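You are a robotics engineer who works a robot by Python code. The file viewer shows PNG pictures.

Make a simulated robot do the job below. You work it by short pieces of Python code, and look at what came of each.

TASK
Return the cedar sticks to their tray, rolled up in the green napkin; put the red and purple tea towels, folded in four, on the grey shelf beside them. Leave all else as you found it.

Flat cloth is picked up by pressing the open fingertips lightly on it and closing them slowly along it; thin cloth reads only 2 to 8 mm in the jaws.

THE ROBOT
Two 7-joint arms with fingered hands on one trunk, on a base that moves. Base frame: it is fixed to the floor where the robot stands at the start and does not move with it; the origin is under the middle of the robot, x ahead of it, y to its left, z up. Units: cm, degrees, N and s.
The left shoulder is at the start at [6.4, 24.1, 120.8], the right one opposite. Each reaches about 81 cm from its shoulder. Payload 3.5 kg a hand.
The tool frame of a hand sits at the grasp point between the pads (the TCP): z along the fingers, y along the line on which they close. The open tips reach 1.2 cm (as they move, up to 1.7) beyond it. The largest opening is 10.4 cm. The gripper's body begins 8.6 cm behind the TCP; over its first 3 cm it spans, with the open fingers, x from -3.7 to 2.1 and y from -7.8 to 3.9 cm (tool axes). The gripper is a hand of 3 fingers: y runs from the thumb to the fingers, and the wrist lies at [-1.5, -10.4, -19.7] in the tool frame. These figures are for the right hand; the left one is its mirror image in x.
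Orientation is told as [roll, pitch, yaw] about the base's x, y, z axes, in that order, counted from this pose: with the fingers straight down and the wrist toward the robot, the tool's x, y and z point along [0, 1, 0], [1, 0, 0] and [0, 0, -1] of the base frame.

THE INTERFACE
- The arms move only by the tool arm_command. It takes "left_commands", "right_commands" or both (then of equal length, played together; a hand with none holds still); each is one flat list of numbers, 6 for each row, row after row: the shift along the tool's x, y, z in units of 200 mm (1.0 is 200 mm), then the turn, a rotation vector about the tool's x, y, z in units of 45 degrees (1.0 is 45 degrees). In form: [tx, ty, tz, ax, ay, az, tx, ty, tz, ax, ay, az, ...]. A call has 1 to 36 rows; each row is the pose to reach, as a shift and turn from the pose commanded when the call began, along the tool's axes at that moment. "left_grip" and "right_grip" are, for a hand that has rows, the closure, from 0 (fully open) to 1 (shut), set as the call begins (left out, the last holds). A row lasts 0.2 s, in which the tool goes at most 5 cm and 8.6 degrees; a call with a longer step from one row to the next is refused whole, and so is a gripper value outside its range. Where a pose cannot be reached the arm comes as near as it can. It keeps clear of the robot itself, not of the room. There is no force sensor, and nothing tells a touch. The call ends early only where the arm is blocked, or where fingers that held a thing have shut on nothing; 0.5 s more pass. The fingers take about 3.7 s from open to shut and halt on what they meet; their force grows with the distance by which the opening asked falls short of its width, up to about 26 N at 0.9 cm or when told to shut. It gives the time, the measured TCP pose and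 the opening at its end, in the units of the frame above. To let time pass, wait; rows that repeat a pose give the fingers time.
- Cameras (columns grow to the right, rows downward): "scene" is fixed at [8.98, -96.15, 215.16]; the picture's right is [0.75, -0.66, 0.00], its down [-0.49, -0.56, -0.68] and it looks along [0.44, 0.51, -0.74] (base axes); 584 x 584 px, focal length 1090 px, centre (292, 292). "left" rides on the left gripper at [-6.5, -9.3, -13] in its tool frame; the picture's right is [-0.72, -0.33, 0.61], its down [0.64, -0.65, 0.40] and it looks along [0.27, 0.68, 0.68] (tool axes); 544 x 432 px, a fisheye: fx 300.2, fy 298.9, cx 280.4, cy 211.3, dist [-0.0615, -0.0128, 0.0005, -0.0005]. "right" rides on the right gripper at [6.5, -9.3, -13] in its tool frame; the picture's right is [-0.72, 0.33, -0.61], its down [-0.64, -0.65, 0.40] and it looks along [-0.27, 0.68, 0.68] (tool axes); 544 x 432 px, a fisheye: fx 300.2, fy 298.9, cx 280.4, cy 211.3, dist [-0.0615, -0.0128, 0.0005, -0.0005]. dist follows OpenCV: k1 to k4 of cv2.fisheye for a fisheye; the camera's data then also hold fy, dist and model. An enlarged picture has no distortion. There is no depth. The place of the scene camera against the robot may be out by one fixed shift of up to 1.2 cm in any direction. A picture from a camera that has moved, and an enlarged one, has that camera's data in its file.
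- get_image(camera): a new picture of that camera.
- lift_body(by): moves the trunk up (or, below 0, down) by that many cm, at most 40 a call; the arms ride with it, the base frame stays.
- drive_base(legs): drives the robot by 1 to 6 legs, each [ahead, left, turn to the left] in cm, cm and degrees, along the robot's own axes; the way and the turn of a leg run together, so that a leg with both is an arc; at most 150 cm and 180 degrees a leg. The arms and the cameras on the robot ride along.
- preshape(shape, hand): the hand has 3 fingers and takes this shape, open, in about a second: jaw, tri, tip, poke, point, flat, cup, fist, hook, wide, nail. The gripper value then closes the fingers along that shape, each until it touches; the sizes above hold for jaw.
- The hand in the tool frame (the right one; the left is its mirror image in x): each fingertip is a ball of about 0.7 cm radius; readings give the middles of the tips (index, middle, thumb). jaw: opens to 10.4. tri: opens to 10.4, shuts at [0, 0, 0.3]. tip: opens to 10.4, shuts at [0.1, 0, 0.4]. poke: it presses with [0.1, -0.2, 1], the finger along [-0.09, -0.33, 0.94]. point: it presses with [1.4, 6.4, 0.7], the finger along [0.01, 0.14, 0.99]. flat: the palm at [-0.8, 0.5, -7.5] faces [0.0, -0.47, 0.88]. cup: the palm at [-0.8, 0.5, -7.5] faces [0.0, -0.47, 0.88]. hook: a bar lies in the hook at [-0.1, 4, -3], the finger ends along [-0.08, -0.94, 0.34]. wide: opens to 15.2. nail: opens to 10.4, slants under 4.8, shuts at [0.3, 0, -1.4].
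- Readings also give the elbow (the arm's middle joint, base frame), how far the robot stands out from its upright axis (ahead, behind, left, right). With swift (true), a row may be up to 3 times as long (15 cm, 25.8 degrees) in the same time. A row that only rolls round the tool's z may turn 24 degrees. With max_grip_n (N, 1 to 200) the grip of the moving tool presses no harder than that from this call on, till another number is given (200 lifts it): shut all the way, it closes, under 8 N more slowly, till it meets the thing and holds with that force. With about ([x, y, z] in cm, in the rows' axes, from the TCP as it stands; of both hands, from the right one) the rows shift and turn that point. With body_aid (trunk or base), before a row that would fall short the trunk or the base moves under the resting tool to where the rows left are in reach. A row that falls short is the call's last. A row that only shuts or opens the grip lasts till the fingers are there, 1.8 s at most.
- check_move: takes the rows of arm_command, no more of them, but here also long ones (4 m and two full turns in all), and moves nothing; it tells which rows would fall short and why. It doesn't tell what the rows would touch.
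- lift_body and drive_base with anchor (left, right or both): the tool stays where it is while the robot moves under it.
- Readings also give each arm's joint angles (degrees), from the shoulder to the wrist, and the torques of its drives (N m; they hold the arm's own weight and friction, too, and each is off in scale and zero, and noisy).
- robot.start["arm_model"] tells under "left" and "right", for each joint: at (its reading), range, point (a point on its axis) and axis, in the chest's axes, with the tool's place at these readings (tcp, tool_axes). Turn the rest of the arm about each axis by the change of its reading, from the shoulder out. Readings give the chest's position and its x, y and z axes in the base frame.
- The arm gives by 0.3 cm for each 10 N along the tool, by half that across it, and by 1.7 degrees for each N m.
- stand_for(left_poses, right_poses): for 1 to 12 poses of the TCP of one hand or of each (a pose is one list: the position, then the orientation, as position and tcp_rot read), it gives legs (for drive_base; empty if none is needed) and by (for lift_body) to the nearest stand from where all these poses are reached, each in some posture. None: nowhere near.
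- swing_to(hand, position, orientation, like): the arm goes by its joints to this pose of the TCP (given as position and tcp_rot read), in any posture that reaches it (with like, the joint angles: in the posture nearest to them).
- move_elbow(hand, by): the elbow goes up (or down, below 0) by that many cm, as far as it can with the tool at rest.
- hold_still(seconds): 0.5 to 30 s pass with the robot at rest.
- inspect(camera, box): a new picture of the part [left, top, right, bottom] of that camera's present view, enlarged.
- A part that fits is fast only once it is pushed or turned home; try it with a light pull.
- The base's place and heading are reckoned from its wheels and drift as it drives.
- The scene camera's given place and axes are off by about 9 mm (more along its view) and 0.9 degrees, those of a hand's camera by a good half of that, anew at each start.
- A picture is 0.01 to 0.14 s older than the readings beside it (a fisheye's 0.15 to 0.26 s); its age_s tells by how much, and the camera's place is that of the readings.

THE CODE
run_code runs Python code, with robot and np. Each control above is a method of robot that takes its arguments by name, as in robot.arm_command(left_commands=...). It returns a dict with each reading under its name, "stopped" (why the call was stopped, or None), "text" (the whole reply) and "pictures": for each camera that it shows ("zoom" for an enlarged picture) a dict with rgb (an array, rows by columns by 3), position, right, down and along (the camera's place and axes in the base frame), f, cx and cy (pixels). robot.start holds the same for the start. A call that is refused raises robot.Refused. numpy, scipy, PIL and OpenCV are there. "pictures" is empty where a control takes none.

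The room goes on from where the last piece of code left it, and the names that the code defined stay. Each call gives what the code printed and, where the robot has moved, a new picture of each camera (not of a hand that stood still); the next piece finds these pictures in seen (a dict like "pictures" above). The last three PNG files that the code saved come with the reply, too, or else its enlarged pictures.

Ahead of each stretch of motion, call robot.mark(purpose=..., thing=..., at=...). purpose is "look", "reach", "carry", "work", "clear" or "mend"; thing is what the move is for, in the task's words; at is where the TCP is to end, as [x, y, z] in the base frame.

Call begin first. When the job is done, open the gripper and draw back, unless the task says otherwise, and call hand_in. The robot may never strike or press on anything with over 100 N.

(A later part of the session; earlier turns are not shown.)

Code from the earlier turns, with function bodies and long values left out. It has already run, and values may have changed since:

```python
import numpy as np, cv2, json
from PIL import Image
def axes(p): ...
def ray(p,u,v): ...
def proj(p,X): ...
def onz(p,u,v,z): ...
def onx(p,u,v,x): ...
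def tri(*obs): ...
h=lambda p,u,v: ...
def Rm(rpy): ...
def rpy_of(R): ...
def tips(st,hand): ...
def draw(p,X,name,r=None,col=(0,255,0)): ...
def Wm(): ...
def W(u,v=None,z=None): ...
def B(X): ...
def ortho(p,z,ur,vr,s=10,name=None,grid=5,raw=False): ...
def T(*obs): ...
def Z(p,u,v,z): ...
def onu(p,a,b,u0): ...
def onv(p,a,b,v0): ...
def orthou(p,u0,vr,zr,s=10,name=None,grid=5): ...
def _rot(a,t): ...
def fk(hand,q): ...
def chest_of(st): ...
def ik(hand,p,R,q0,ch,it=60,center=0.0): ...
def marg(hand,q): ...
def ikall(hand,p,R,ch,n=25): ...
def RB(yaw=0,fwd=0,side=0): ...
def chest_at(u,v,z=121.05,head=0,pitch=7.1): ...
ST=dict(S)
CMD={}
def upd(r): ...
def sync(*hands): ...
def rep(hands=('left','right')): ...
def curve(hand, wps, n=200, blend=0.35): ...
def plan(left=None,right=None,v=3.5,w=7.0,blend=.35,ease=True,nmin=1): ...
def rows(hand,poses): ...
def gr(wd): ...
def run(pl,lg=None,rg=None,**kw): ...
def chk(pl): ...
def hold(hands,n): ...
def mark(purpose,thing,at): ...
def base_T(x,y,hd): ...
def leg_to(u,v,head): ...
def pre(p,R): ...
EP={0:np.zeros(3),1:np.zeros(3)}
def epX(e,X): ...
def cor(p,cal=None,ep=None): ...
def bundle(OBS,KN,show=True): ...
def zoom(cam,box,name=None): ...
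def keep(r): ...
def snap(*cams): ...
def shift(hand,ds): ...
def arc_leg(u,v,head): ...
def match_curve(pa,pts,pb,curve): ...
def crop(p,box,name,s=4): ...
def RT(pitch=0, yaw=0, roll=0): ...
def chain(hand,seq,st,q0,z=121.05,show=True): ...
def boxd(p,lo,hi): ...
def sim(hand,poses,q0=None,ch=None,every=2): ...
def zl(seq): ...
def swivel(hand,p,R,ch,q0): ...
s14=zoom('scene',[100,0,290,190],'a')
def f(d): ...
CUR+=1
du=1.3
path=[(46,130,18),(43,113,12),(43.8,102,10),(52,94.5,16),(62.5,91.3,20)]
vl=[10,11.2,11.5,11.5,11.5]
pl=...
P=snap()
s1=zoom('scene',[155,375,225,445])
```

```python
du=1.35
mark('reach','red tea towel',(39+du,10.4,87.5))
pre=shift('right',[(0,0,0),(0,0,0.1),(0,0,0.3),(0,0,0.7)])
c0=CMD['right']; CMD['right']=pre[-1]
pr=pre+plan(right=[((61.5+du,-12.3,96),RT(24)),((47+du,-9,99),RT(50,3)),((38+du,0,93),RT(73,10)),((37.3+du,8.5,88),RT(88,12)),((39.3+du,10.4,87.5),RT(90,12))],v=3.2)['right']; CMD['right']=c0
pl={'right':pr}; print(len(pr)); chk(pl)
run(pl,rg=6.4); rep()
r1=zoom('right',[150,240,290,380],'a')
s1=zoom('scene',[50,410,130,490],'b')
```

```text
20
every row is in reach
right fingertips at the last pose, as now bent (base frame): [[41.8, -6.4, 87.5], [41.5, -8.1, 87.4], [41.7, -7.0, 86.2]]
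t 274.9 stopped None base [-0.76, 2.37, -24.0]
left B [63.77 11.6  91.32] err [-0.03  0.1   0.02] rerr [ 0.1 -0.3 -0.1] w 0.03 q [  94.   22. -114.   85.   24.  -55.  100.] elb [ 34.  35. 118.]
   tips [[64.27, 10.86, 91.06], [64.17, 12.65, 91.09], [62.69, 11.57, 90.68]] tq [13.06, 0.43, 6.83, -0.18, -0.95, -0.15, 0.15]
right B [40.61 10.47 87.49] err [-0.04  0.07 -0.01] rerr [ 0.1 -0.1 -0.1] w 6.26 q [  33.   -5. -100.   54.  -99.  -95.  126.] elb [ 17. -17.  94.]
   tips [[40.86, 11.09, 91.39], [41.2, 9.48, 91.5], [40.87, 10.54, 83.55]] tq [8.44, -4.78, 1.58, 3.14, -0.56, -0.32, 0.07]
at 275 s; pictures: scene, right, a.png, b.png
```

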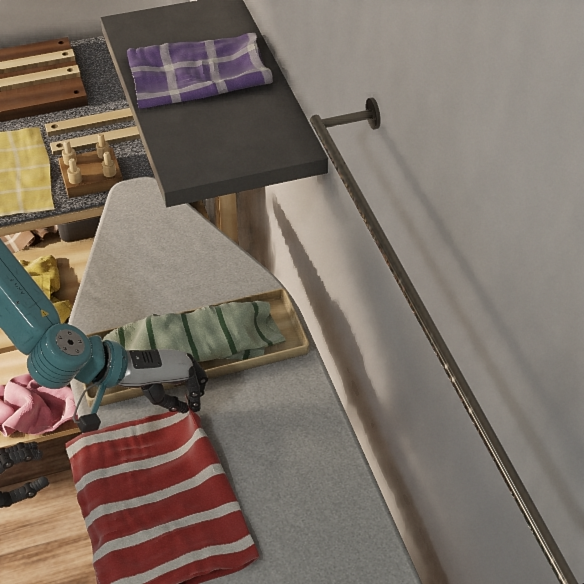

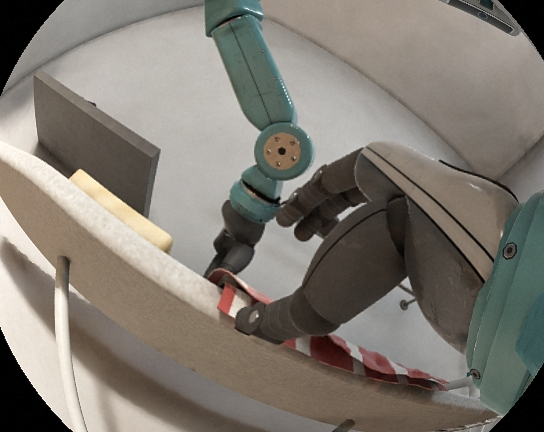

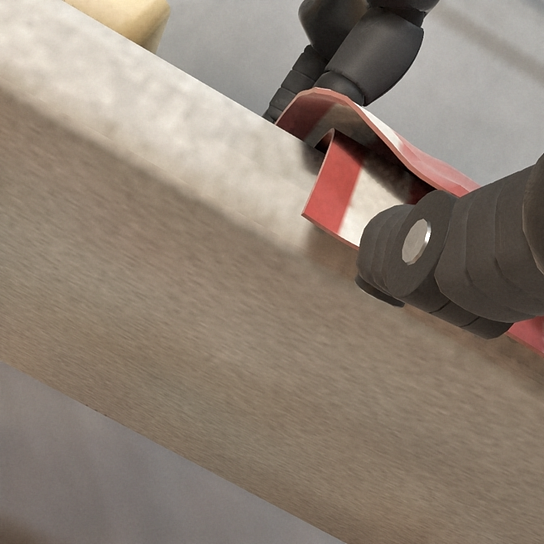

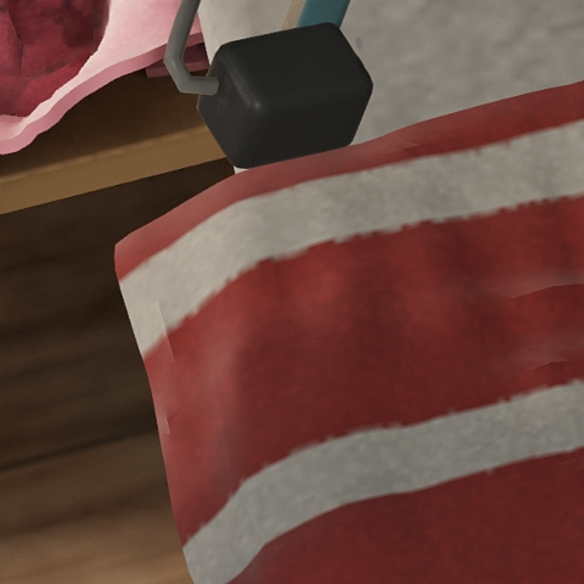

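```python
EP[CUR]=np.r_[W(-1.35,0,0)[:2],0.]
print('top',T((r1,316,89),(s1,115,245)))
for nm,px in [('lowcorner',(302,214)),('low hem',(357,250)),('low shoulder',(333,129)),('top hem',(410,165)),('board bottom edge',(150,180)),('board top edge',(200,78))]:
    print(nm,[onu(r1,*px,u).round(1).tolist() for u in (44,45,45.5,46,47)])
r2=zoom('right',[205,255,275,325],'a')
```

```text
top (array([44.18, 13.19, 87.96]), array([0.15, 0.15]))
lowcorner [[44.0, 11.9, 85.0], [45.0, 11.8, 85.4], [45.5, 11.8, 85.6], [46.0, 11.7, 85.8], [47.0, 11.6, 86.1]]
low hem [[44.0, 10.5, 84.9], [45.0, 10.3, 85.3], [45.5, 10.2, 85.5], [46.0, 10.1, 85.7], [47.0, 9.9, 86.0]]
low shoulder [[44.0, 12.3, 87.1], [45.0, 12.2, 87.6], [45.5, 12.1, 87.8], [46.0, 12.1, 88.1], [47.0, 12.0, 88.6]]
top hem [[44.0, 10.2, 87.3], [45.0, 10.0, 87.8], [45.5, 9.9, 88.1], [46.0, 9.8, 88.3], [47.0, 9.6, 88.8]]
board bottom edge [[44.0, 15.1, 84.0], [45.0, 15.1, 84.3], [45.5, 15.2, 84.5], [46.0, 15.2, 84.7], [47.0, 15.2, 85.0]]
board top edge [[44.0, 15.5, 86.5], [45.0, 15.6, 86.9], [45.5, 15.6, 87.2], [46.0, 15.6, 87.4], [47.0, 15.7, 87.9]]
at 275 s; pictures: a.png
```

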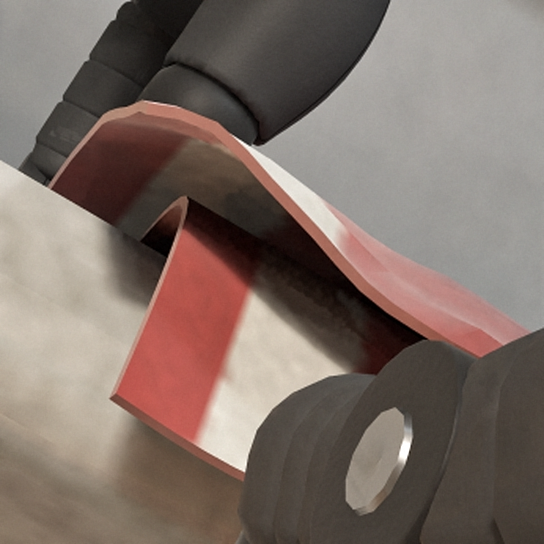

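```python
mark('reach','red tea towel',(46.0+du,10.4,87.5))
pl=plan(right=[((46.0+du,10.4,87.5),RT(90,12))],v=2.5)
chk(pl)
run(pl); rep(['right'])
r2=zoom('right',[170,220,310,360],'a')
s2=zoom('scene',[50,410,130,490],'b')
```

```text
every row is in reach
right fingertips at the last pose, as now bent (base frame): [[48.0, -9.2, 91.4], [47.7, -10.9, 91.5], [47.8, -9.8, 83.5]]
t 276.2 stopped None base [-0.76, 2.37, -24.0]
right B [47.33 10.41 87.52] err [-0.02  0.01  0.02] rerr [-0.  -0.1 -0. ] w 6.26 q [  36.  -10.  -93.   38. -100.  -90.  138.] elb [ 19. -14.  95.]
   tips [[47.58, 11.02, 91.42], [47.92, 9.41, 91.53], [47.59, 10.49, 83.58]] tq [9.46, -4.96, 1.72, 2.88, -0.34, -0.34, 0.06]
at 276 s; pictures: scene, right, a.png, b.png
```

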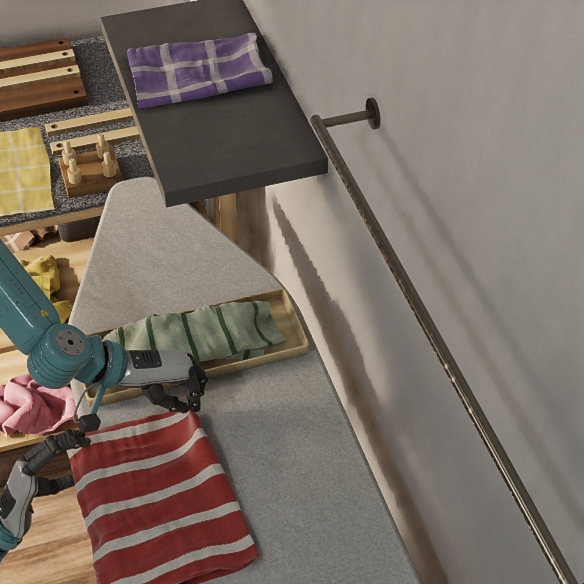

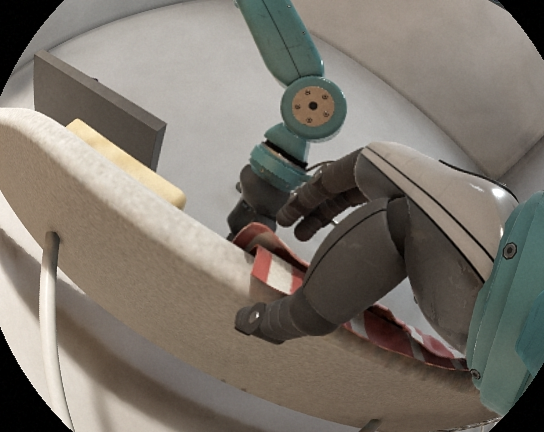

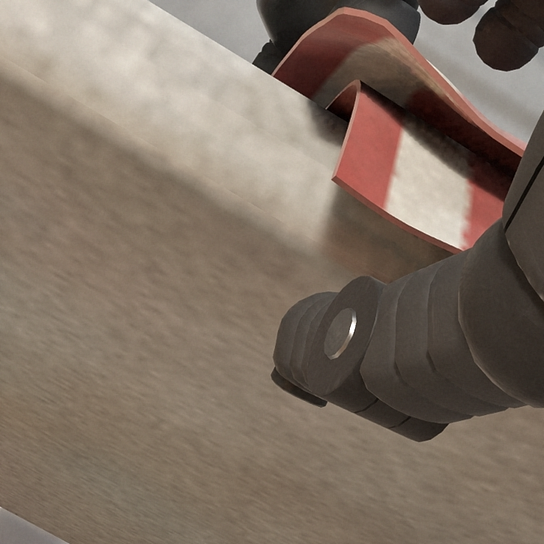

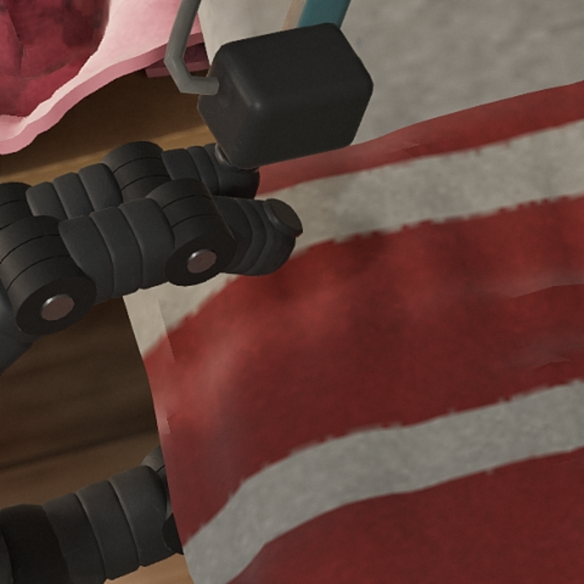

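```python
draw(cor(s2),tips(ST,'right')+W(-1.35,0,0),'a',r=.7)
print('top',T((r1,316,89),(r2,345,8)))
print('low',T((r1,302,214),(r2,332,179)))
print('low stripe',T((r1,337,234),(r2,385,209)))
print('shoulder',T((r1,333,129),(r2,359,81)))
print(B(tips(ST,'right'))-[1.35,0,0])
for px in [(100,140),(250,230)]: print('bottom edge',[onu(r2,*px,u).round(1).tolist() for u in (46.5,47,47.5)])
```

```text
top (array([43.76, 13.1 , 87.63]), array([0., 0.]))
low (array([44.29, 11.92, 85.11]), array([0.02, 0.02]))
low stripe (array([44.15, 11.02, 85.06]), array([0.01, 0.01]))
shoulder (array([45.68, 12.07, 87.91]), array([0.02, 0.02]))
[[46.23 11.02 91.42]
 [46.57  9.41 91.53]
 [46.24 10.49 83.58]]
bottom edge [[46.5, 15.3, 84.8], [47.0, 15.3, 85.0], [47.5, 15.3, 85.3]]
bottom edge [[46.5, 12.4, 84.8], [47.0, 12.4, 85.0], [47.5, 12.3, 85.3]]
at 276 s; pictures: a.png
```

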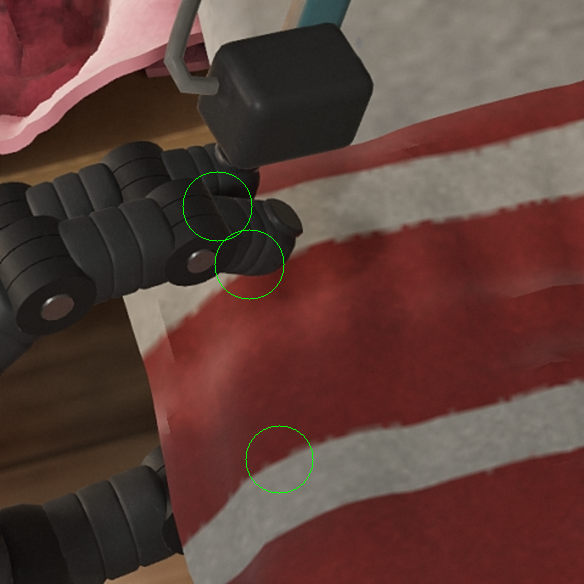

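```python
ds=[(-0.3,0,0),(-0.6,0,0),(-0.8,0,0.05),(-0.9,0,0.1),(-1.0,0,0.2),(-1.05,0,0.3),(-1.05,0.05,0.4),(-1.0,0.05,0.5),(-0.95,0.1,0.6),(-0.9,0.1,0.7),(-0.85,0.1,0.8),(-0.85,0.1,0.85),(-0.85,0.1,0.85)]
pl={'right':shift('right',ds)}
run(pl,rg=0,max_grip_n=10); rep()
r4=zoom('right',[180,190,320,330],'a')
s4=zoom('scene',[30,400,130,500],'b')
```

```text
t 279.3 stopped None base [-0.76, 2.37, -24.0]
left B [63.76 11.59 91.33] err [-0.04  0.09  0.03] rerr [ 0.1 -0.3 -0.1] w 0.03 q [  94.   22. -114.   85.   24.  -55.  100.] elb [ 34.  35. 118.]
   tips [[64.26, 10.85, 91.07], [64.16, 12.64, 91.1], [62.68, 11.56, 90.69]] tq [13.03, 0.54, 6.81, 0.09, -0.99, -0.14, 0.13]
right B [46.47 10.48 88.37] err [-0.03 -0.02  0.02] rerr [ 0.  -0.2 -0.1] w 0.0 q [  36.   -8.  -93.   45. -100.  -89.  133.] elb [ 19. -16.  95.]
   tips [[46.61, 11.0, 88.52], [47.26, 9.62, 88.71], [46.91, 10.49, 87.23]] tq [8.7, -5.21, 1.34, 2.27, -0.24, 0.01, 0.16]
at 279 s; pictures: scene, right, a.png, b.png
```

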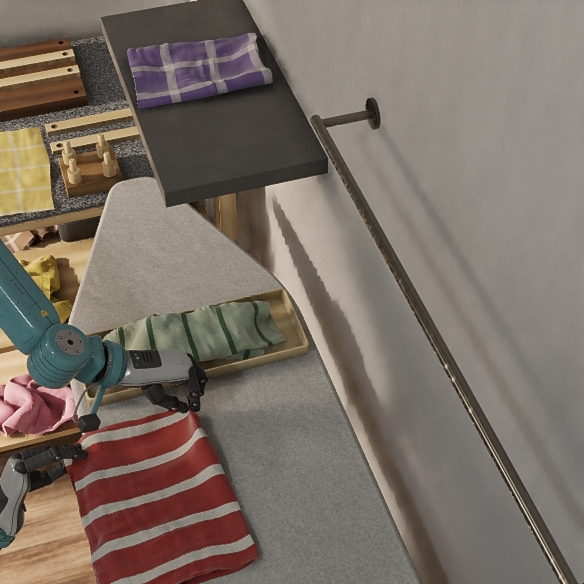

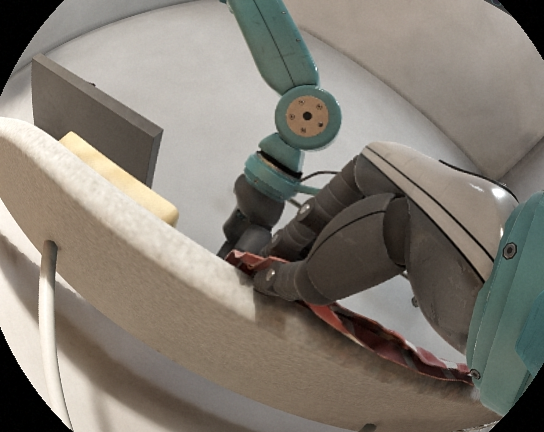

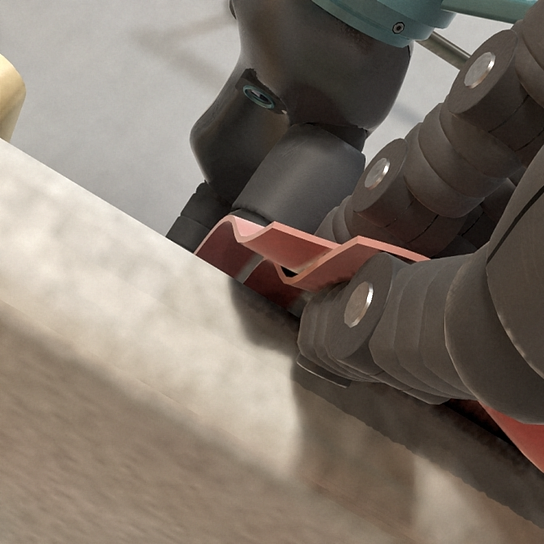

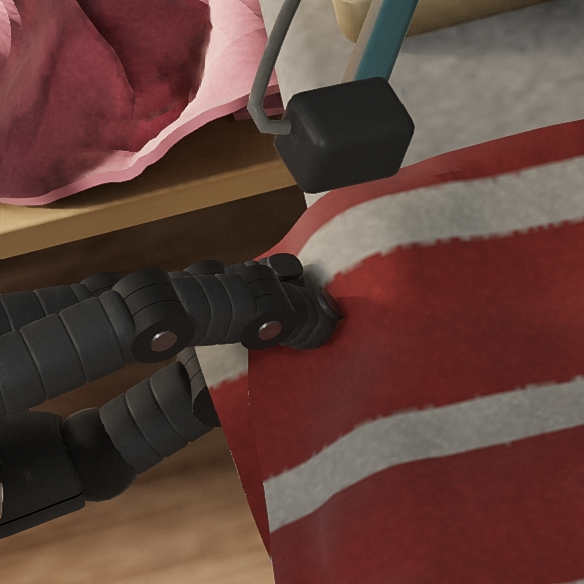

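```python
mark('carry','red tea towel',(43+du,13.7,143.5))
pl=plan(left=[((62.8+du,10.5,103),RT(24)),((62.4+du,10,118),RT(28)),((61+du,14,143.5),RT(30))],
        right=[((44.9+du,9.8,101.5),RT(86,15)),((44.4+du,9.6,118),RT(83,18)),((43.0+du,13.7,143.5),RT(80,20))],v=3.0)
chk(pl)
run(pl); rep()
P=snap()
Image.fromarray(P['right']['rgb']).resize((1088,864),Image.LANCZOS).save('b.png')
Image.fromarray(P['left']['rgb']).resize((1088,864),Image.LANCZOS).save('c.png')
s6=zoom('scene',[0,90,240,330],'a')
```

```text
every row is in reach
left fingertips at the last pose, as now bent (base frame): [[62.8, -13.3, 143.3], [63.5, -11.7, 143.3], [61.8, -12.1, 142.7]]
right fingertips at the last pose, as now bent (base frame): [[46.4, -4.9, 143.6], [46.6, -6.5, 143.7], [46.3, -5.5, 142.3]]
t 283.8 stopped None base [-0.76, 2.37, -24.0]
left B [ 62.18  14.17 143.53] err [-0.17  0.17  0.03] rerr [ 0.1 -0.1  0.2] w 0.03 q [140.  18. -91.  61.  73. -71.  46.] elb [ 27.  33. 141.]
   tips [[62.56, 13.46, 143.24], [62.62, 15.22, 143.38], [61.24, 14.14, 142.71]] tq [10.37, 0.85, 5.25, -1.36, -1.18, 0.69, 0.23]
right B [ 44.25  13.83 143.46] err [-0.1   0.13 -0.04] rerr [-0.   0.1 -0.2] w 0.0 q [104.  -2. -64. 111. -11. -87.  68.] elb [ 34. -19. 126.]
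   tips [[44.34, 14.38, 143.56], [45.11, 13.05, 143.33], [44.5, 13.85, 142.26]] tq [13.89, 0.33, 5.86, -0.08, -0.88, 0.75, 0.22]
at 284 s; pictures: scene, right, left, b.png, c.png, a.png
```

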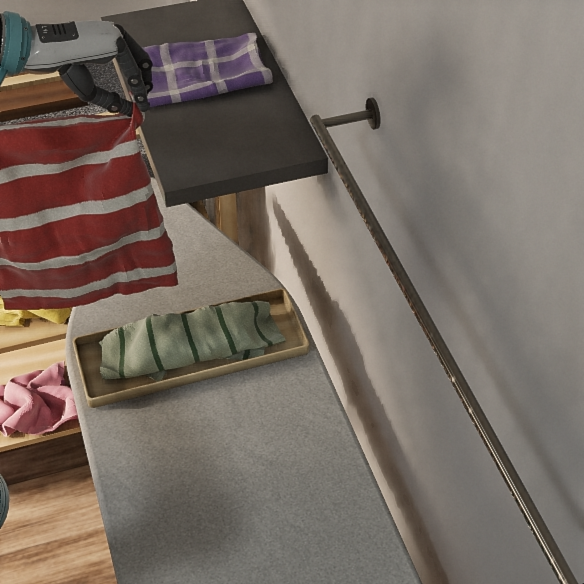

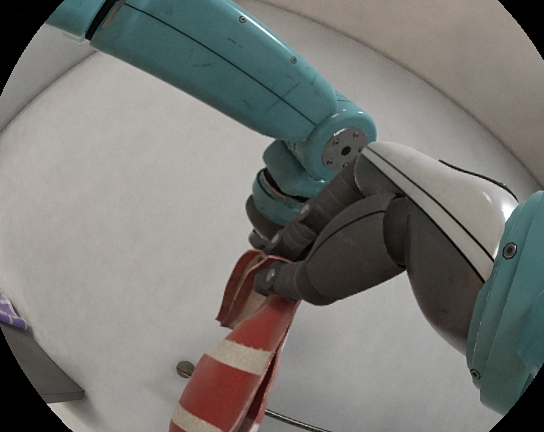

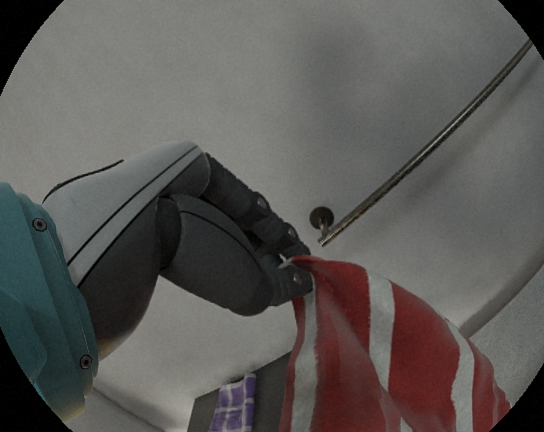

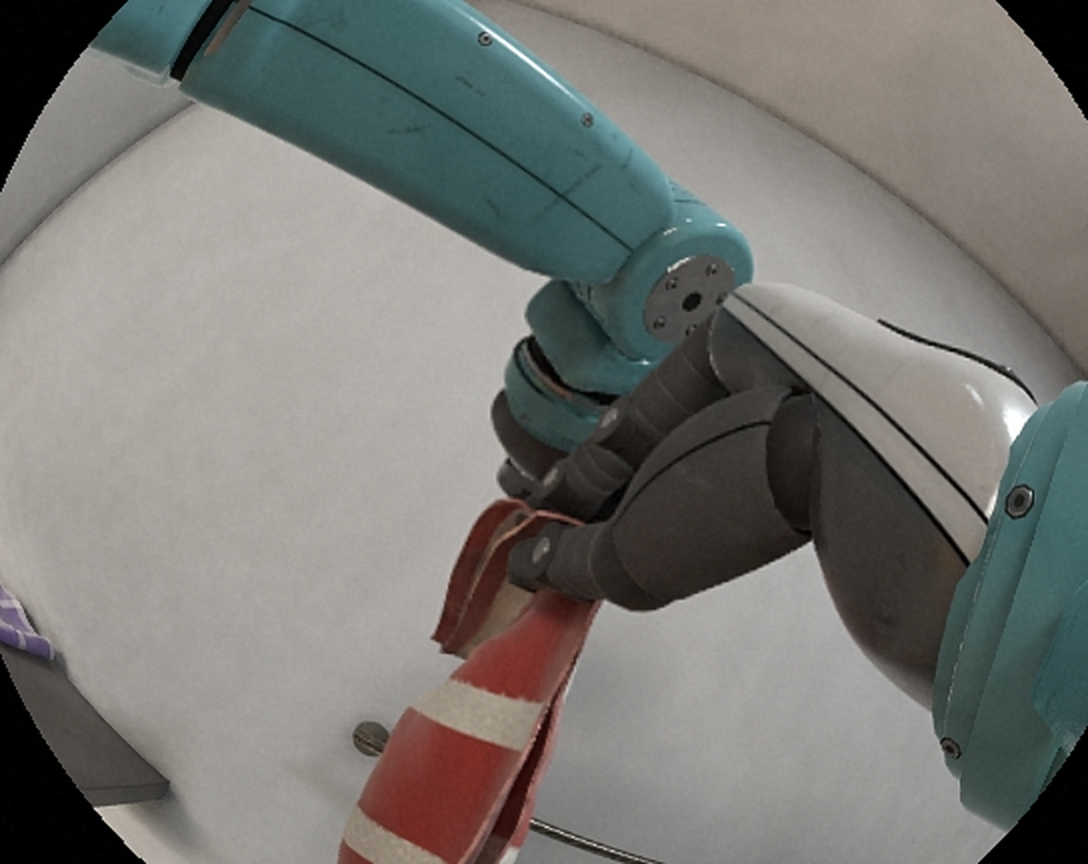

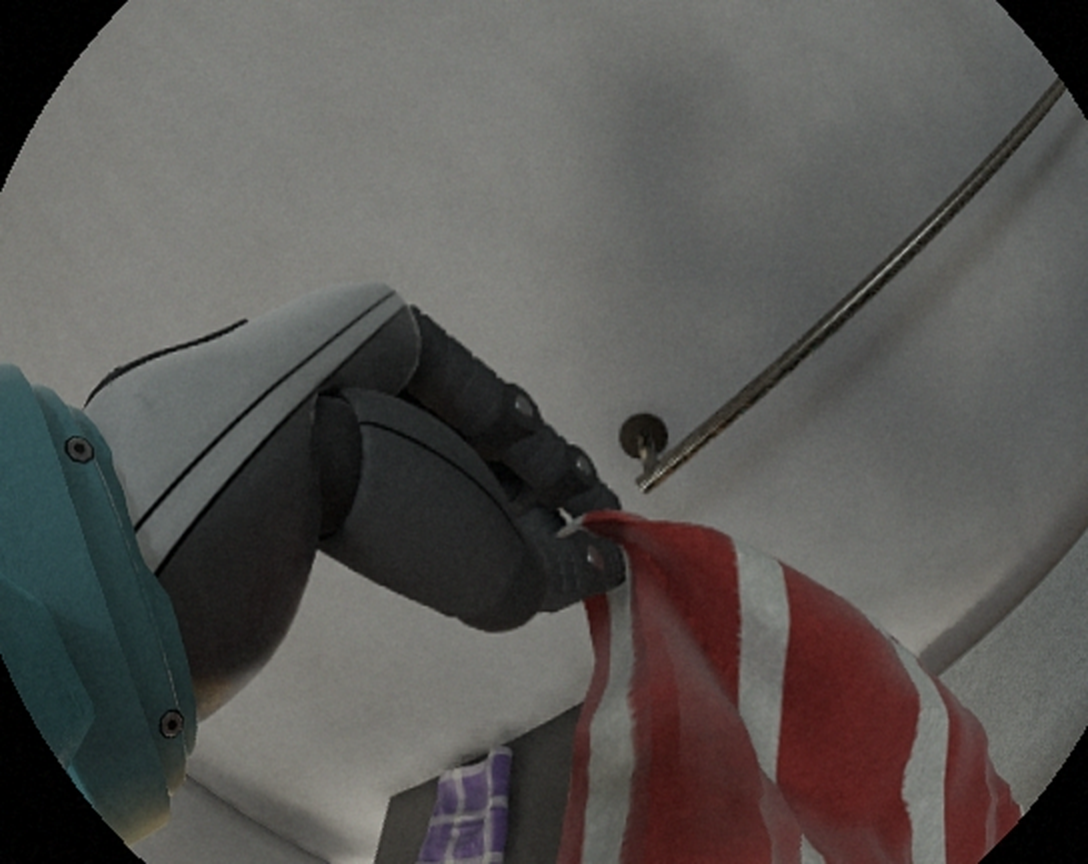

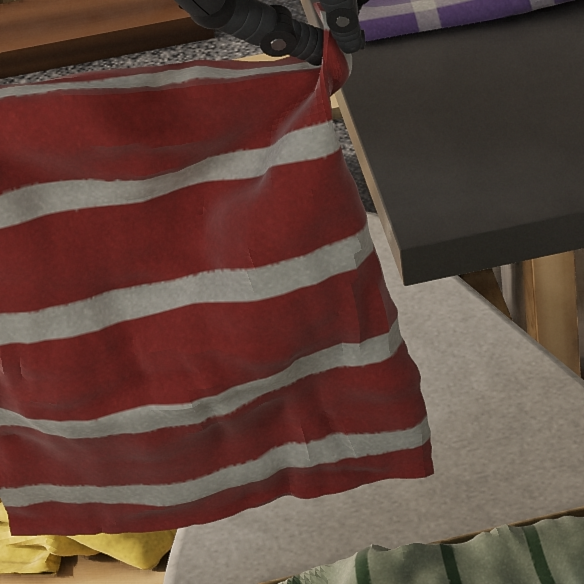

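```python
for nm,px in [('far bottom',(433,475)),('near bottom',(10,535))]:
    print(nm,[Z(s6,*px,z).round(1).tolist() for z in (116,117.5,119)])
for st1 in [(21.3,27,8),(21.3,25,8)]:
    print(st1)
    chain('left',[('top',(87.2,53,139.5),RT(30)),('mid',(87.2,33,126),RT(30)),('end',(87.2,47.5,116),RT(30))],st1,ST['left_joint angles'])
    chain('right',[('top',(69.2,53,139.5),RT(80,22)),('a',(69.2,43,133),RT(78,19)),('mid',(69.2,33,126),RT(72,20)),('mid2',(69.2,42,122),RT(67,20)),('end',(69.2,47.5,116.5),RT(62,18)),('out',(62.5,45.5,118),RT(63,20))],st1,ST['right_joint angles'])
```

```text
far bottom [[62.7, 12.1, 116.0], [62.4, 10.7, 117.5], [62.2, 9.3, 119.0]]
near bottom [[40.9, 14.9, 116.0], [41.0, 13.4, 117.5], [41.1, 11.9, 119.0]]
(21.3, 27, 8)
  l top      [121.  21. -65.  57.  59. -70.  27.] m 44 e 0.0 elb [ 49.  64. 133.] wr [ 68.  55. 151.]
  l mid      [111.   6. -77.  72.  42. -72.  61.] m 29 e 0.0 elb [ 53.  56. 129.] wr [ 68.  35. 138.]
  l end      [ 93.  30. -70.  91.  33. -65.  56.] m 50 e 0.0 elb [ 50.  68. 120.] wr [ 68.  49. 128.]
  r top      [106. -13. -75.  89. -18. -84.  78.] m 10 e 0.0 elb [ 58.  18. 126.] wr [ 50.  44. 133.]
  r a        [ 77.  -4. -63. 115. -35. -84.  55.] m 19 e 0.0 elb [ 58.  13. 112.] wr [ 49.  35. 127.]
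  r mid      [ 53.   6. -51. 136. -32. -78.  40.] m 8 e 0.0 elb [ 54.   6. 101.] wr [ 49.  24. 122.]
  r mid2     [ 57.  -3. -62. 120. -39. -81.  50.] m 20 e 0.0 elb [ 54.  12. 103.] wr [ 49.  33. 120.]
  r end      [ 57. -10. -69. 106. -43. -83.  58.] m 13 e 0.0 elb [ 53.  15. 103.] wr [ 48.  39. 117.]
  r out      [ 47. -14. -69. 119. -51. -85.  45.] m 9 e 0.0 elb [48. 16. 99.] wr [ 42.  36. 118.]
(21.3, 25, 8)
  l top      [120.  23. -64.  56.  60. -69.  24.] m 46 e 0.0 elb [ 49.  63. 133.] wr [ 68.  55. 151.]
  l mid      [110.   9. -76.  74.  42. -72.  60.] m 32 e 0.0 elb [ 53.  56. 128.] wr [ 68.  35. 138.]
  l end      [ 92.  33. -69.  91.  35. -63.  54.] m 52 e 0.0 elb [ 49.  67. 119.] wr [ 68.  49. 128.]
  r top      [109. -16. -77.  83. -16. -83.  82.] m 7 e 0.0 elb [ 57.  17. 127.] wr [ 50.  44. 133.]
  r a        [ 80.  -6. -65. 110. -35. -85.  58.] m 17 e 0.0 elb [ 58.  12. 113.] wr [ 49.  35. 127.]
  r mid      [ 55.   4. -53. 133. -34. -78.  42.] m 11 e 0.0 elb [ 54.   5. 102.] wr [ 49.  24. 122.]
  r mid2     [ 60.  -5. -64. 116. -39. -82.  53.] m 18 e 0.0 elb [ 54.  11. 104.] wr [ 49.  33. 120.]
  r end      [ 60. -12. -71. 101. -42. -84.  61.] m 11 e 0.0 elb [ 53.  14. 104.] wr [ 48.  39. 117.]
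  r out      [ 49. -16. -71. 114. -50. -86.  48.] m 7 e 0.0 elb [ 49.  15. 101.] wr [ 42.  36. 118.]
at 284 s; pictures: none, as the robot has not moved
```

```python
leg=arc_leg(22.4,25.8,8); print(leg)
mark('carry','red tea towel',(66.6,44.5,143.5))
r=robot.drive_base(legs=[leg]); upd(r); sync(); CUR+=1; EP[CUR]=np.zeros(3)
rep()
P=snap()
Image.fromarray(P['right']['rgb']).resize((1088,864),Image.LANCZOS).save('b.png')
Image.fromarray(P['left']['rgb']).resize((1088,864),Image.LANCZOS).save('c.png')
s7=zoom('scene',[40,0,340,300])
draw(cor(s7),np.array([ST['right_elbow']])+W(-1.2,0.3,0),'a',r=4.8)
```

```text
[25.690769744162818, 22.2255209656067, 8.0]
t 286.9 stopped None base [29.78, 14.35, -15.9]
left B [ 83.06  46.48 143.56] err [0. 0. 0.] rerr [0. 0. 0.] w 0.03 q [140.  18. -91.  61.  73. -71.  46.] elb [ 45.  60. 141.]
   tips [[83.53, 45.83, 143.27], [83.35, 47.58, 143.41], [82.13, 46.33, 142.74]] tq [10.32, 0.65, 4.9, -1.69, -1.07, 0.69, 0.2]
right B [ 65.42  43.65 143.53] err [0. 0. 0.] rerr [0. 0. 0.] w 0.0 q [104.  -2. -64. 111. -11. -87.  68.] elb [ 60.  10. 126.]
   tips [[65.43, 44.2, 143.64], [66.38, 43.0, 143.39], [65.66, 43.7, 142.33]] tq [13.45, 0.25, 5.55, -0.27, -0.84, 0.57, 0.18]
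at 288 s; pictures: scene, right, left, b.png, c.png, a.png
```

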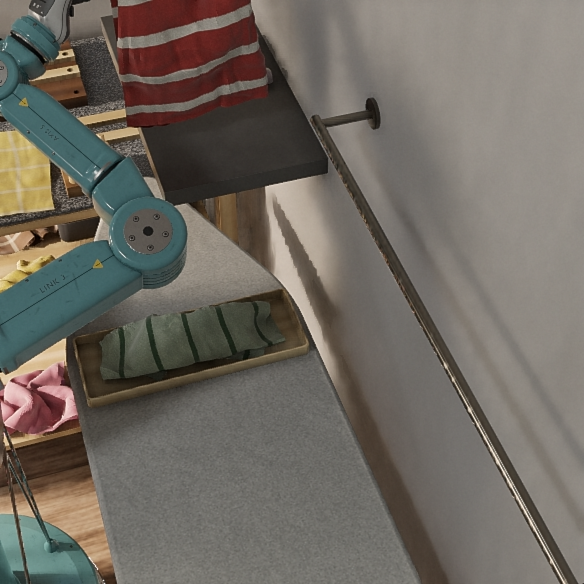

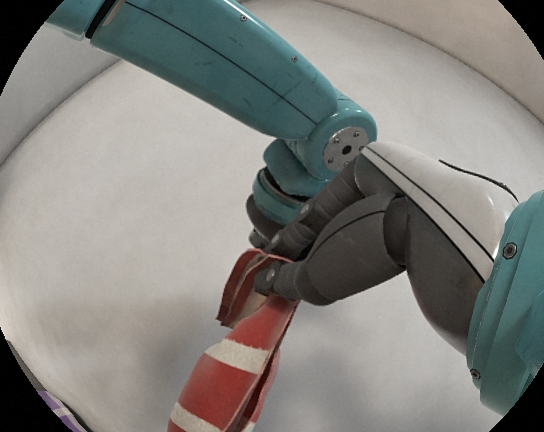

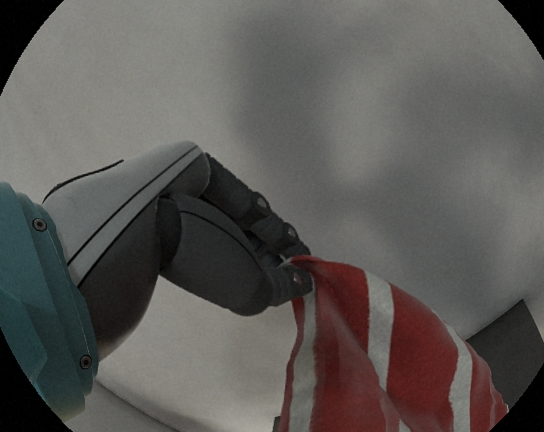

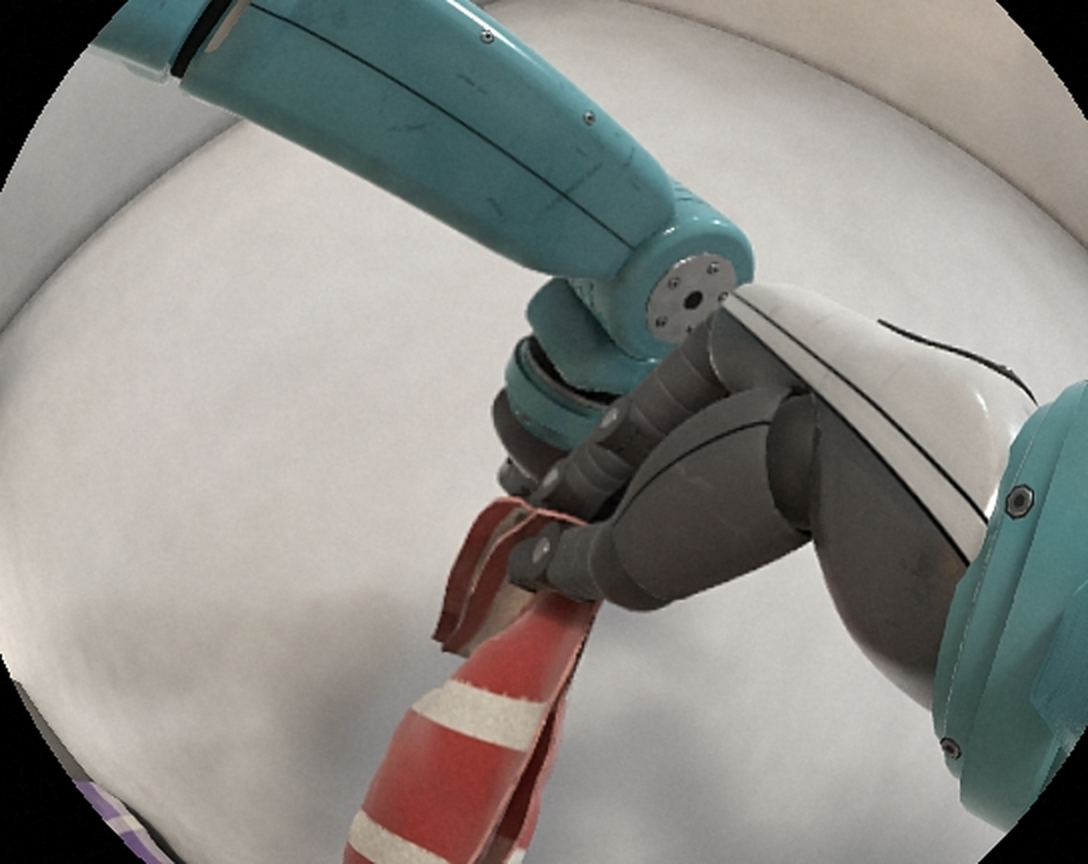

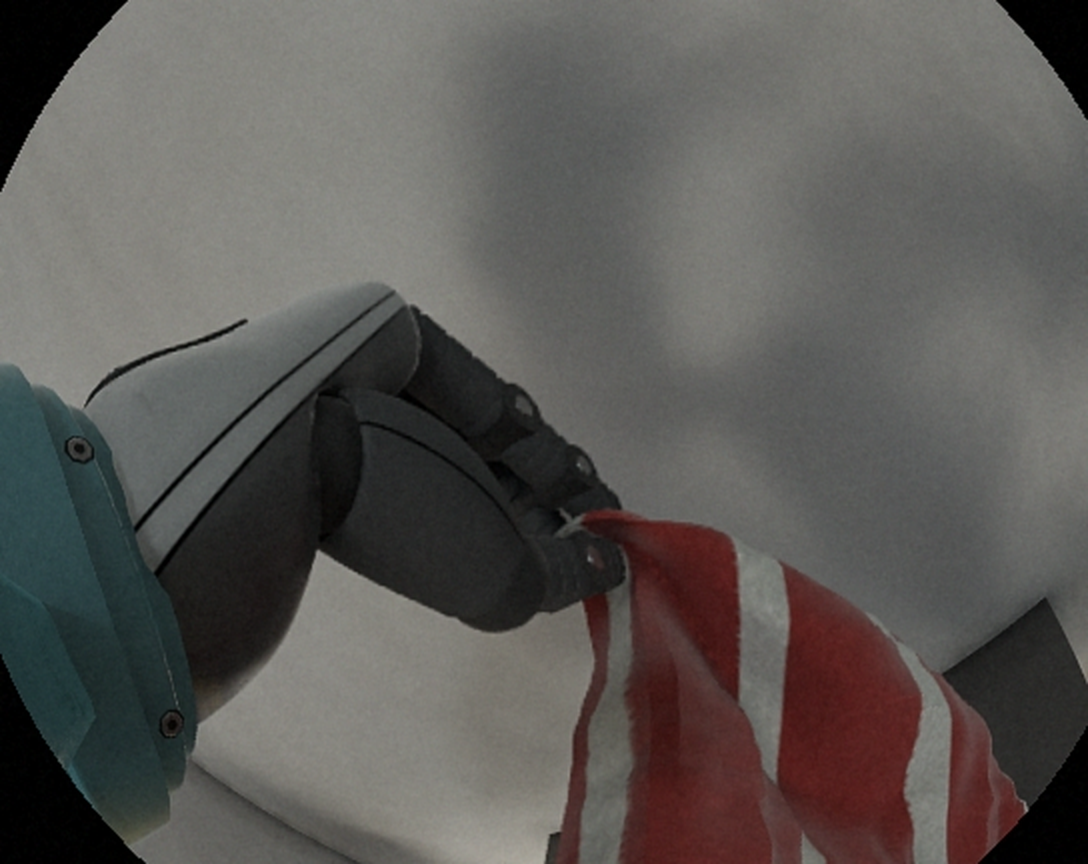

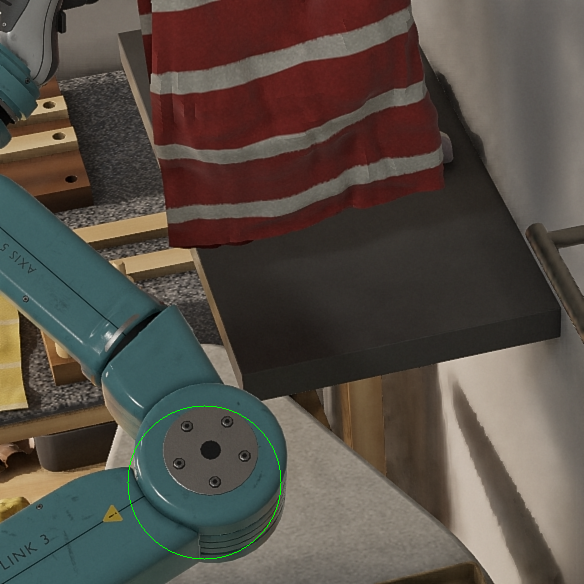

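```python
print('shelf back right corner',Z(P['left'],522.5,299,113),'junction',Z(P['left'],471,336,113),'back left',Z(P['left'],275,417,113),'right end',Z(P['left'],543,344,113))
for nm,px in [('far bottom',(444,189)),('near bottom',(169,246))]:
    print(nm,[Z(s7,*px,z).round(1).tolist() for z in (116,117.5,119,120)])
print('purple fold',Z(s14,118,332,113.8),Z(s14,330,298,113.8),Z(s14,528,255,114))
print('shelf corners scene',Z(s7,243,373,113),Z(s7,560,306,113))
```

```text
shelf back right corner [ 91.25  32.63 113.  ] junction [ 91.51  41.88 113.  ] back left [ 91.51  80.45 113.  ] right end [ 82.36  32.76 113.  ]
far bottom [[85.6, 46.6, 116.0], [85.0, 44.6, 117.5], [84.4, 42.7, 119.0], [84.0, 41.4, 120.0]]
near bottom [[63.5, 46.3, 116.0], [63.3, 44.4, 117.5], [63.0, 42.4, 119.0], [62.8, 41.1, 120.0]]
purple fold [ 66.57  53.1  113.8 ] [ 77.45  52.46 113.8 ] [ 88.05  52.51 114.  ]
shelf corners scene [ 65.95  33.69 113.  ] [ 90.72  33.55 113.  ]
at 288 s; pictures: none, as the robot has not moved
```

```python
UL,UR=87.5,69.6
mark('carry','red tea towel',(UR,52,138.5))
pl=plan(left=[((UL,54.6,138.5),RT(30))],right=[((UR,52.0,138.5),RT(80,22))],v=1.5)
chk(pl); run(pl); rep()
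s8=zoom('scene',[90,0,310,220],'a')
P=snap('left','right')
Image.fromarray(P['right']['rgb']).resize((1088,864),Image.LANCZOS).save('b.png')
Image.fromarray(P['left']['rgb']).resize((1088,864),Image.LANCZOS).save('c.png')
```

```text
every row is in reach
left fingertips at the last pose, as now bent (base frame): [[102.2, 13.5, 138.2], [103.0, 15.0, 138.3], [101.4, 14.7, 137.6]]
right fingertips at the last pose, as now bent (base frame): [[85.1, 19.8, 138.5], [85.2, 18.2, 138.4], [84.9, 19.2, 137.2]]
t 290.2 stopped None base [29.8, 14.35, -15.9]
left B [ 87.53  54.71 138.5 ] err [ 0.03  0.11 -0.  ] rerr [ 0.2  0.  -0.1] w 0.03 q [130.  28. -88.  58.  78. -59.  28.] elb [ 46.  65. 136.]
   tips [[87.91, 54.0, 138.21], [87.97, 55.76, 138.35], [86.59, 54.68, 137.68]] tq [11.18, -1.58, 5.95, -0.77, -0.73, 0.98, 0.09]
right B [ 69.75  52.02 138.47] err [ 0.15  0.02 -0.03] rerr [-0.1  0.1  0.1] w 0.0 q [118. -12. -88.  87.  -6. -87.  94.] elb [ 56.  15. 131.]
   tips [[69.82, 52.57, 138.58], [70.64, 51.27, 138.33], [70.0, 52.05, 137.27]] tq [12.9, 2.67, 5.87, -1.23, -1.08, 0.29, 0.11]
at 290 s; pictures: scene, right, left, a.png, b.png, c.png
```

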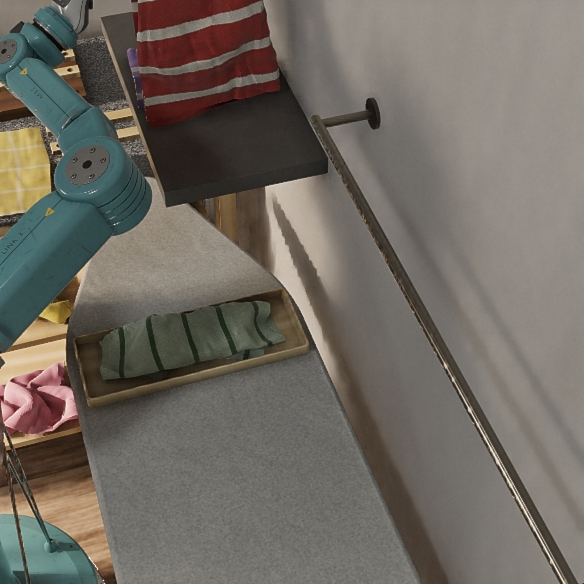

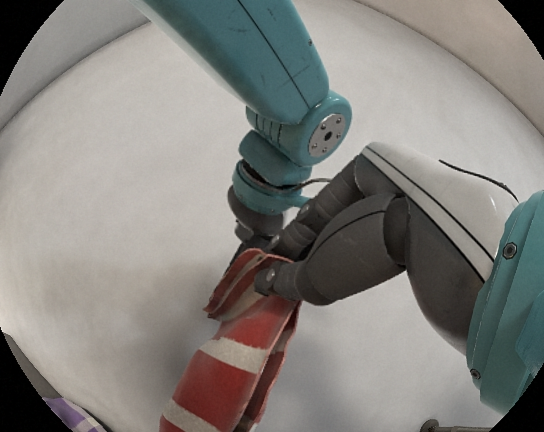

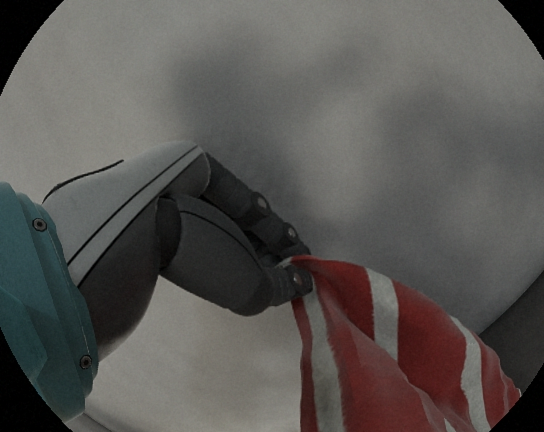

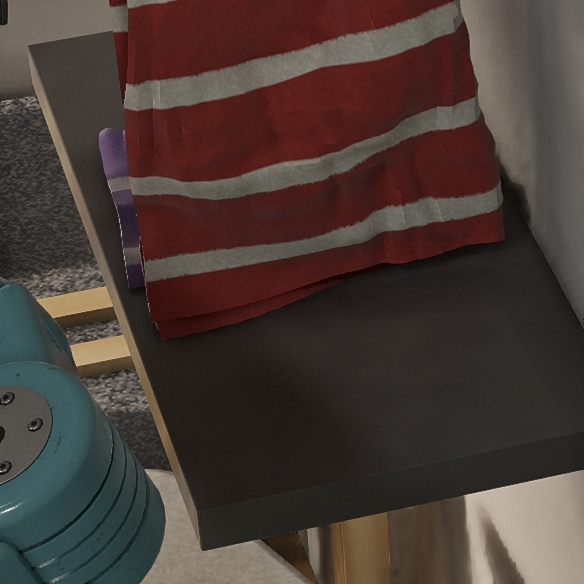

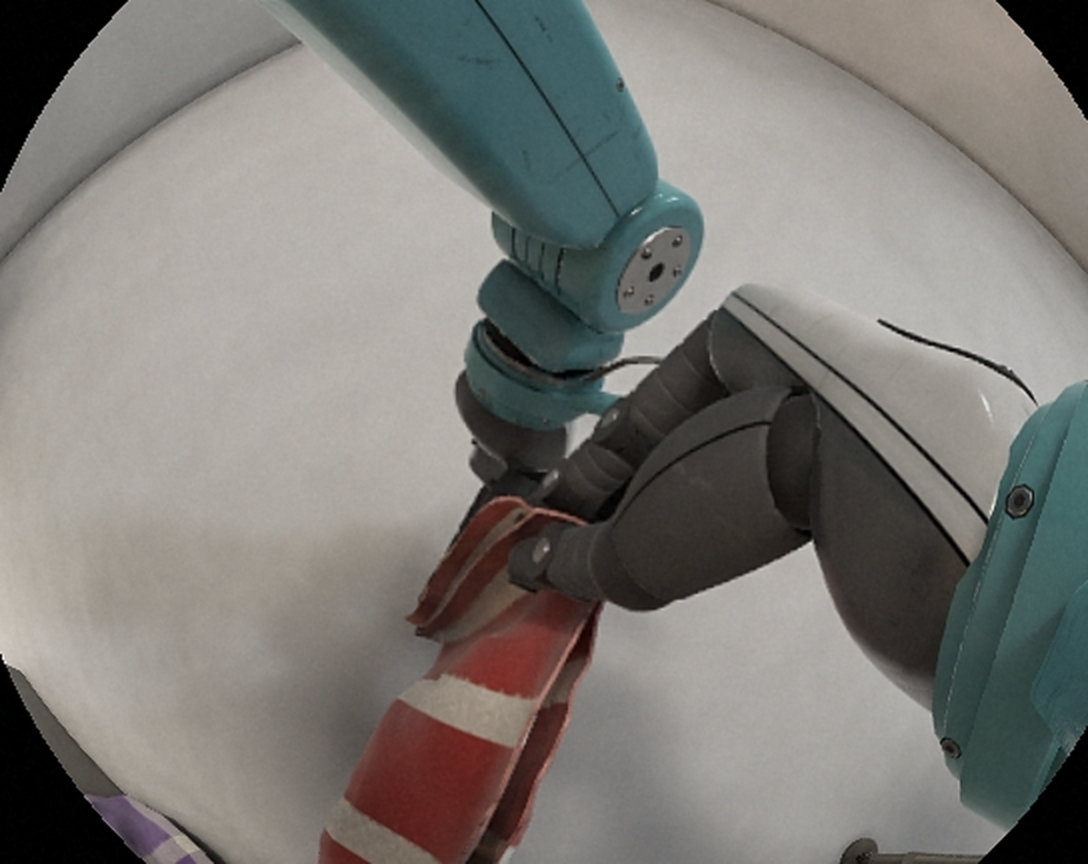

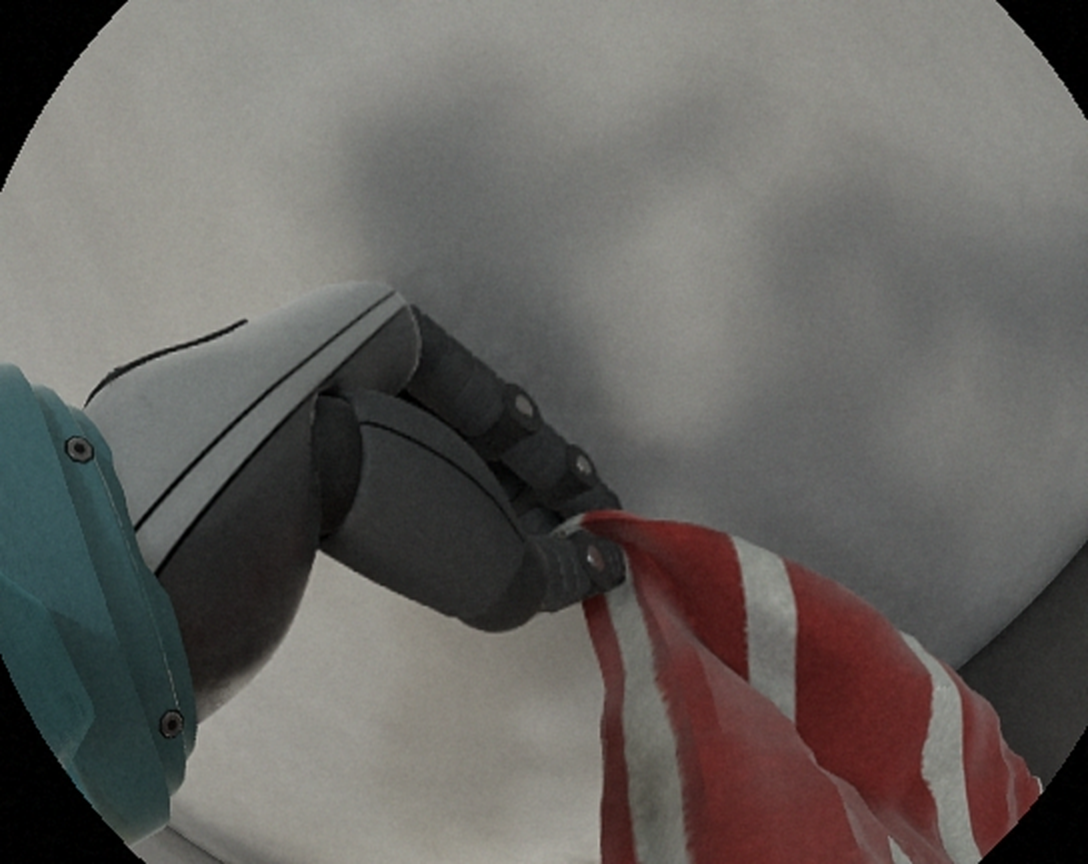

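```python
for nm,px in [('far bottom',(504,240)),('near bottom inner',(163,339)),('near bottom outer',(150,321)),('mid',(340,280))]:
    print(nm,[Z(s8,*px,z).round(1).tolist() for z in (113.1,114,115,116)])
s9=zoom('scene',[130,70,290,170])
im=np.clip((s9['rgb'].astype(float)/255)**0.7*1.3*255,0,255).astype(np.uint8); Image.fromarray(im).save('a.png')
```

```text
far bottom [[89.0, 51.4, 113.1], [88.7, 50.2, 114.0], [88.3, 48.9, 115.0], [87.8, 47.6, 116.0]]
near bottom inner [[67.5, 48.6, 113.1], [67.3, 47.4, 114.0], [67.1, 46.1, 115.0], [66.9, 44.9, 116.0]]
near bottom outer [[67.2, 50.5, 113.1], [67.0, 49.3, 114.0], [66.8, 48.0, 115.0], [66.6, 46.7, 116.0]]
mid [[78.7, 50.7, 113.1], [78.4, 49.6, 114.0], [78.1, 48.3, 115.0], [77.8, 47.0, 116.0]]
at 290 s; pictures: a.png
```

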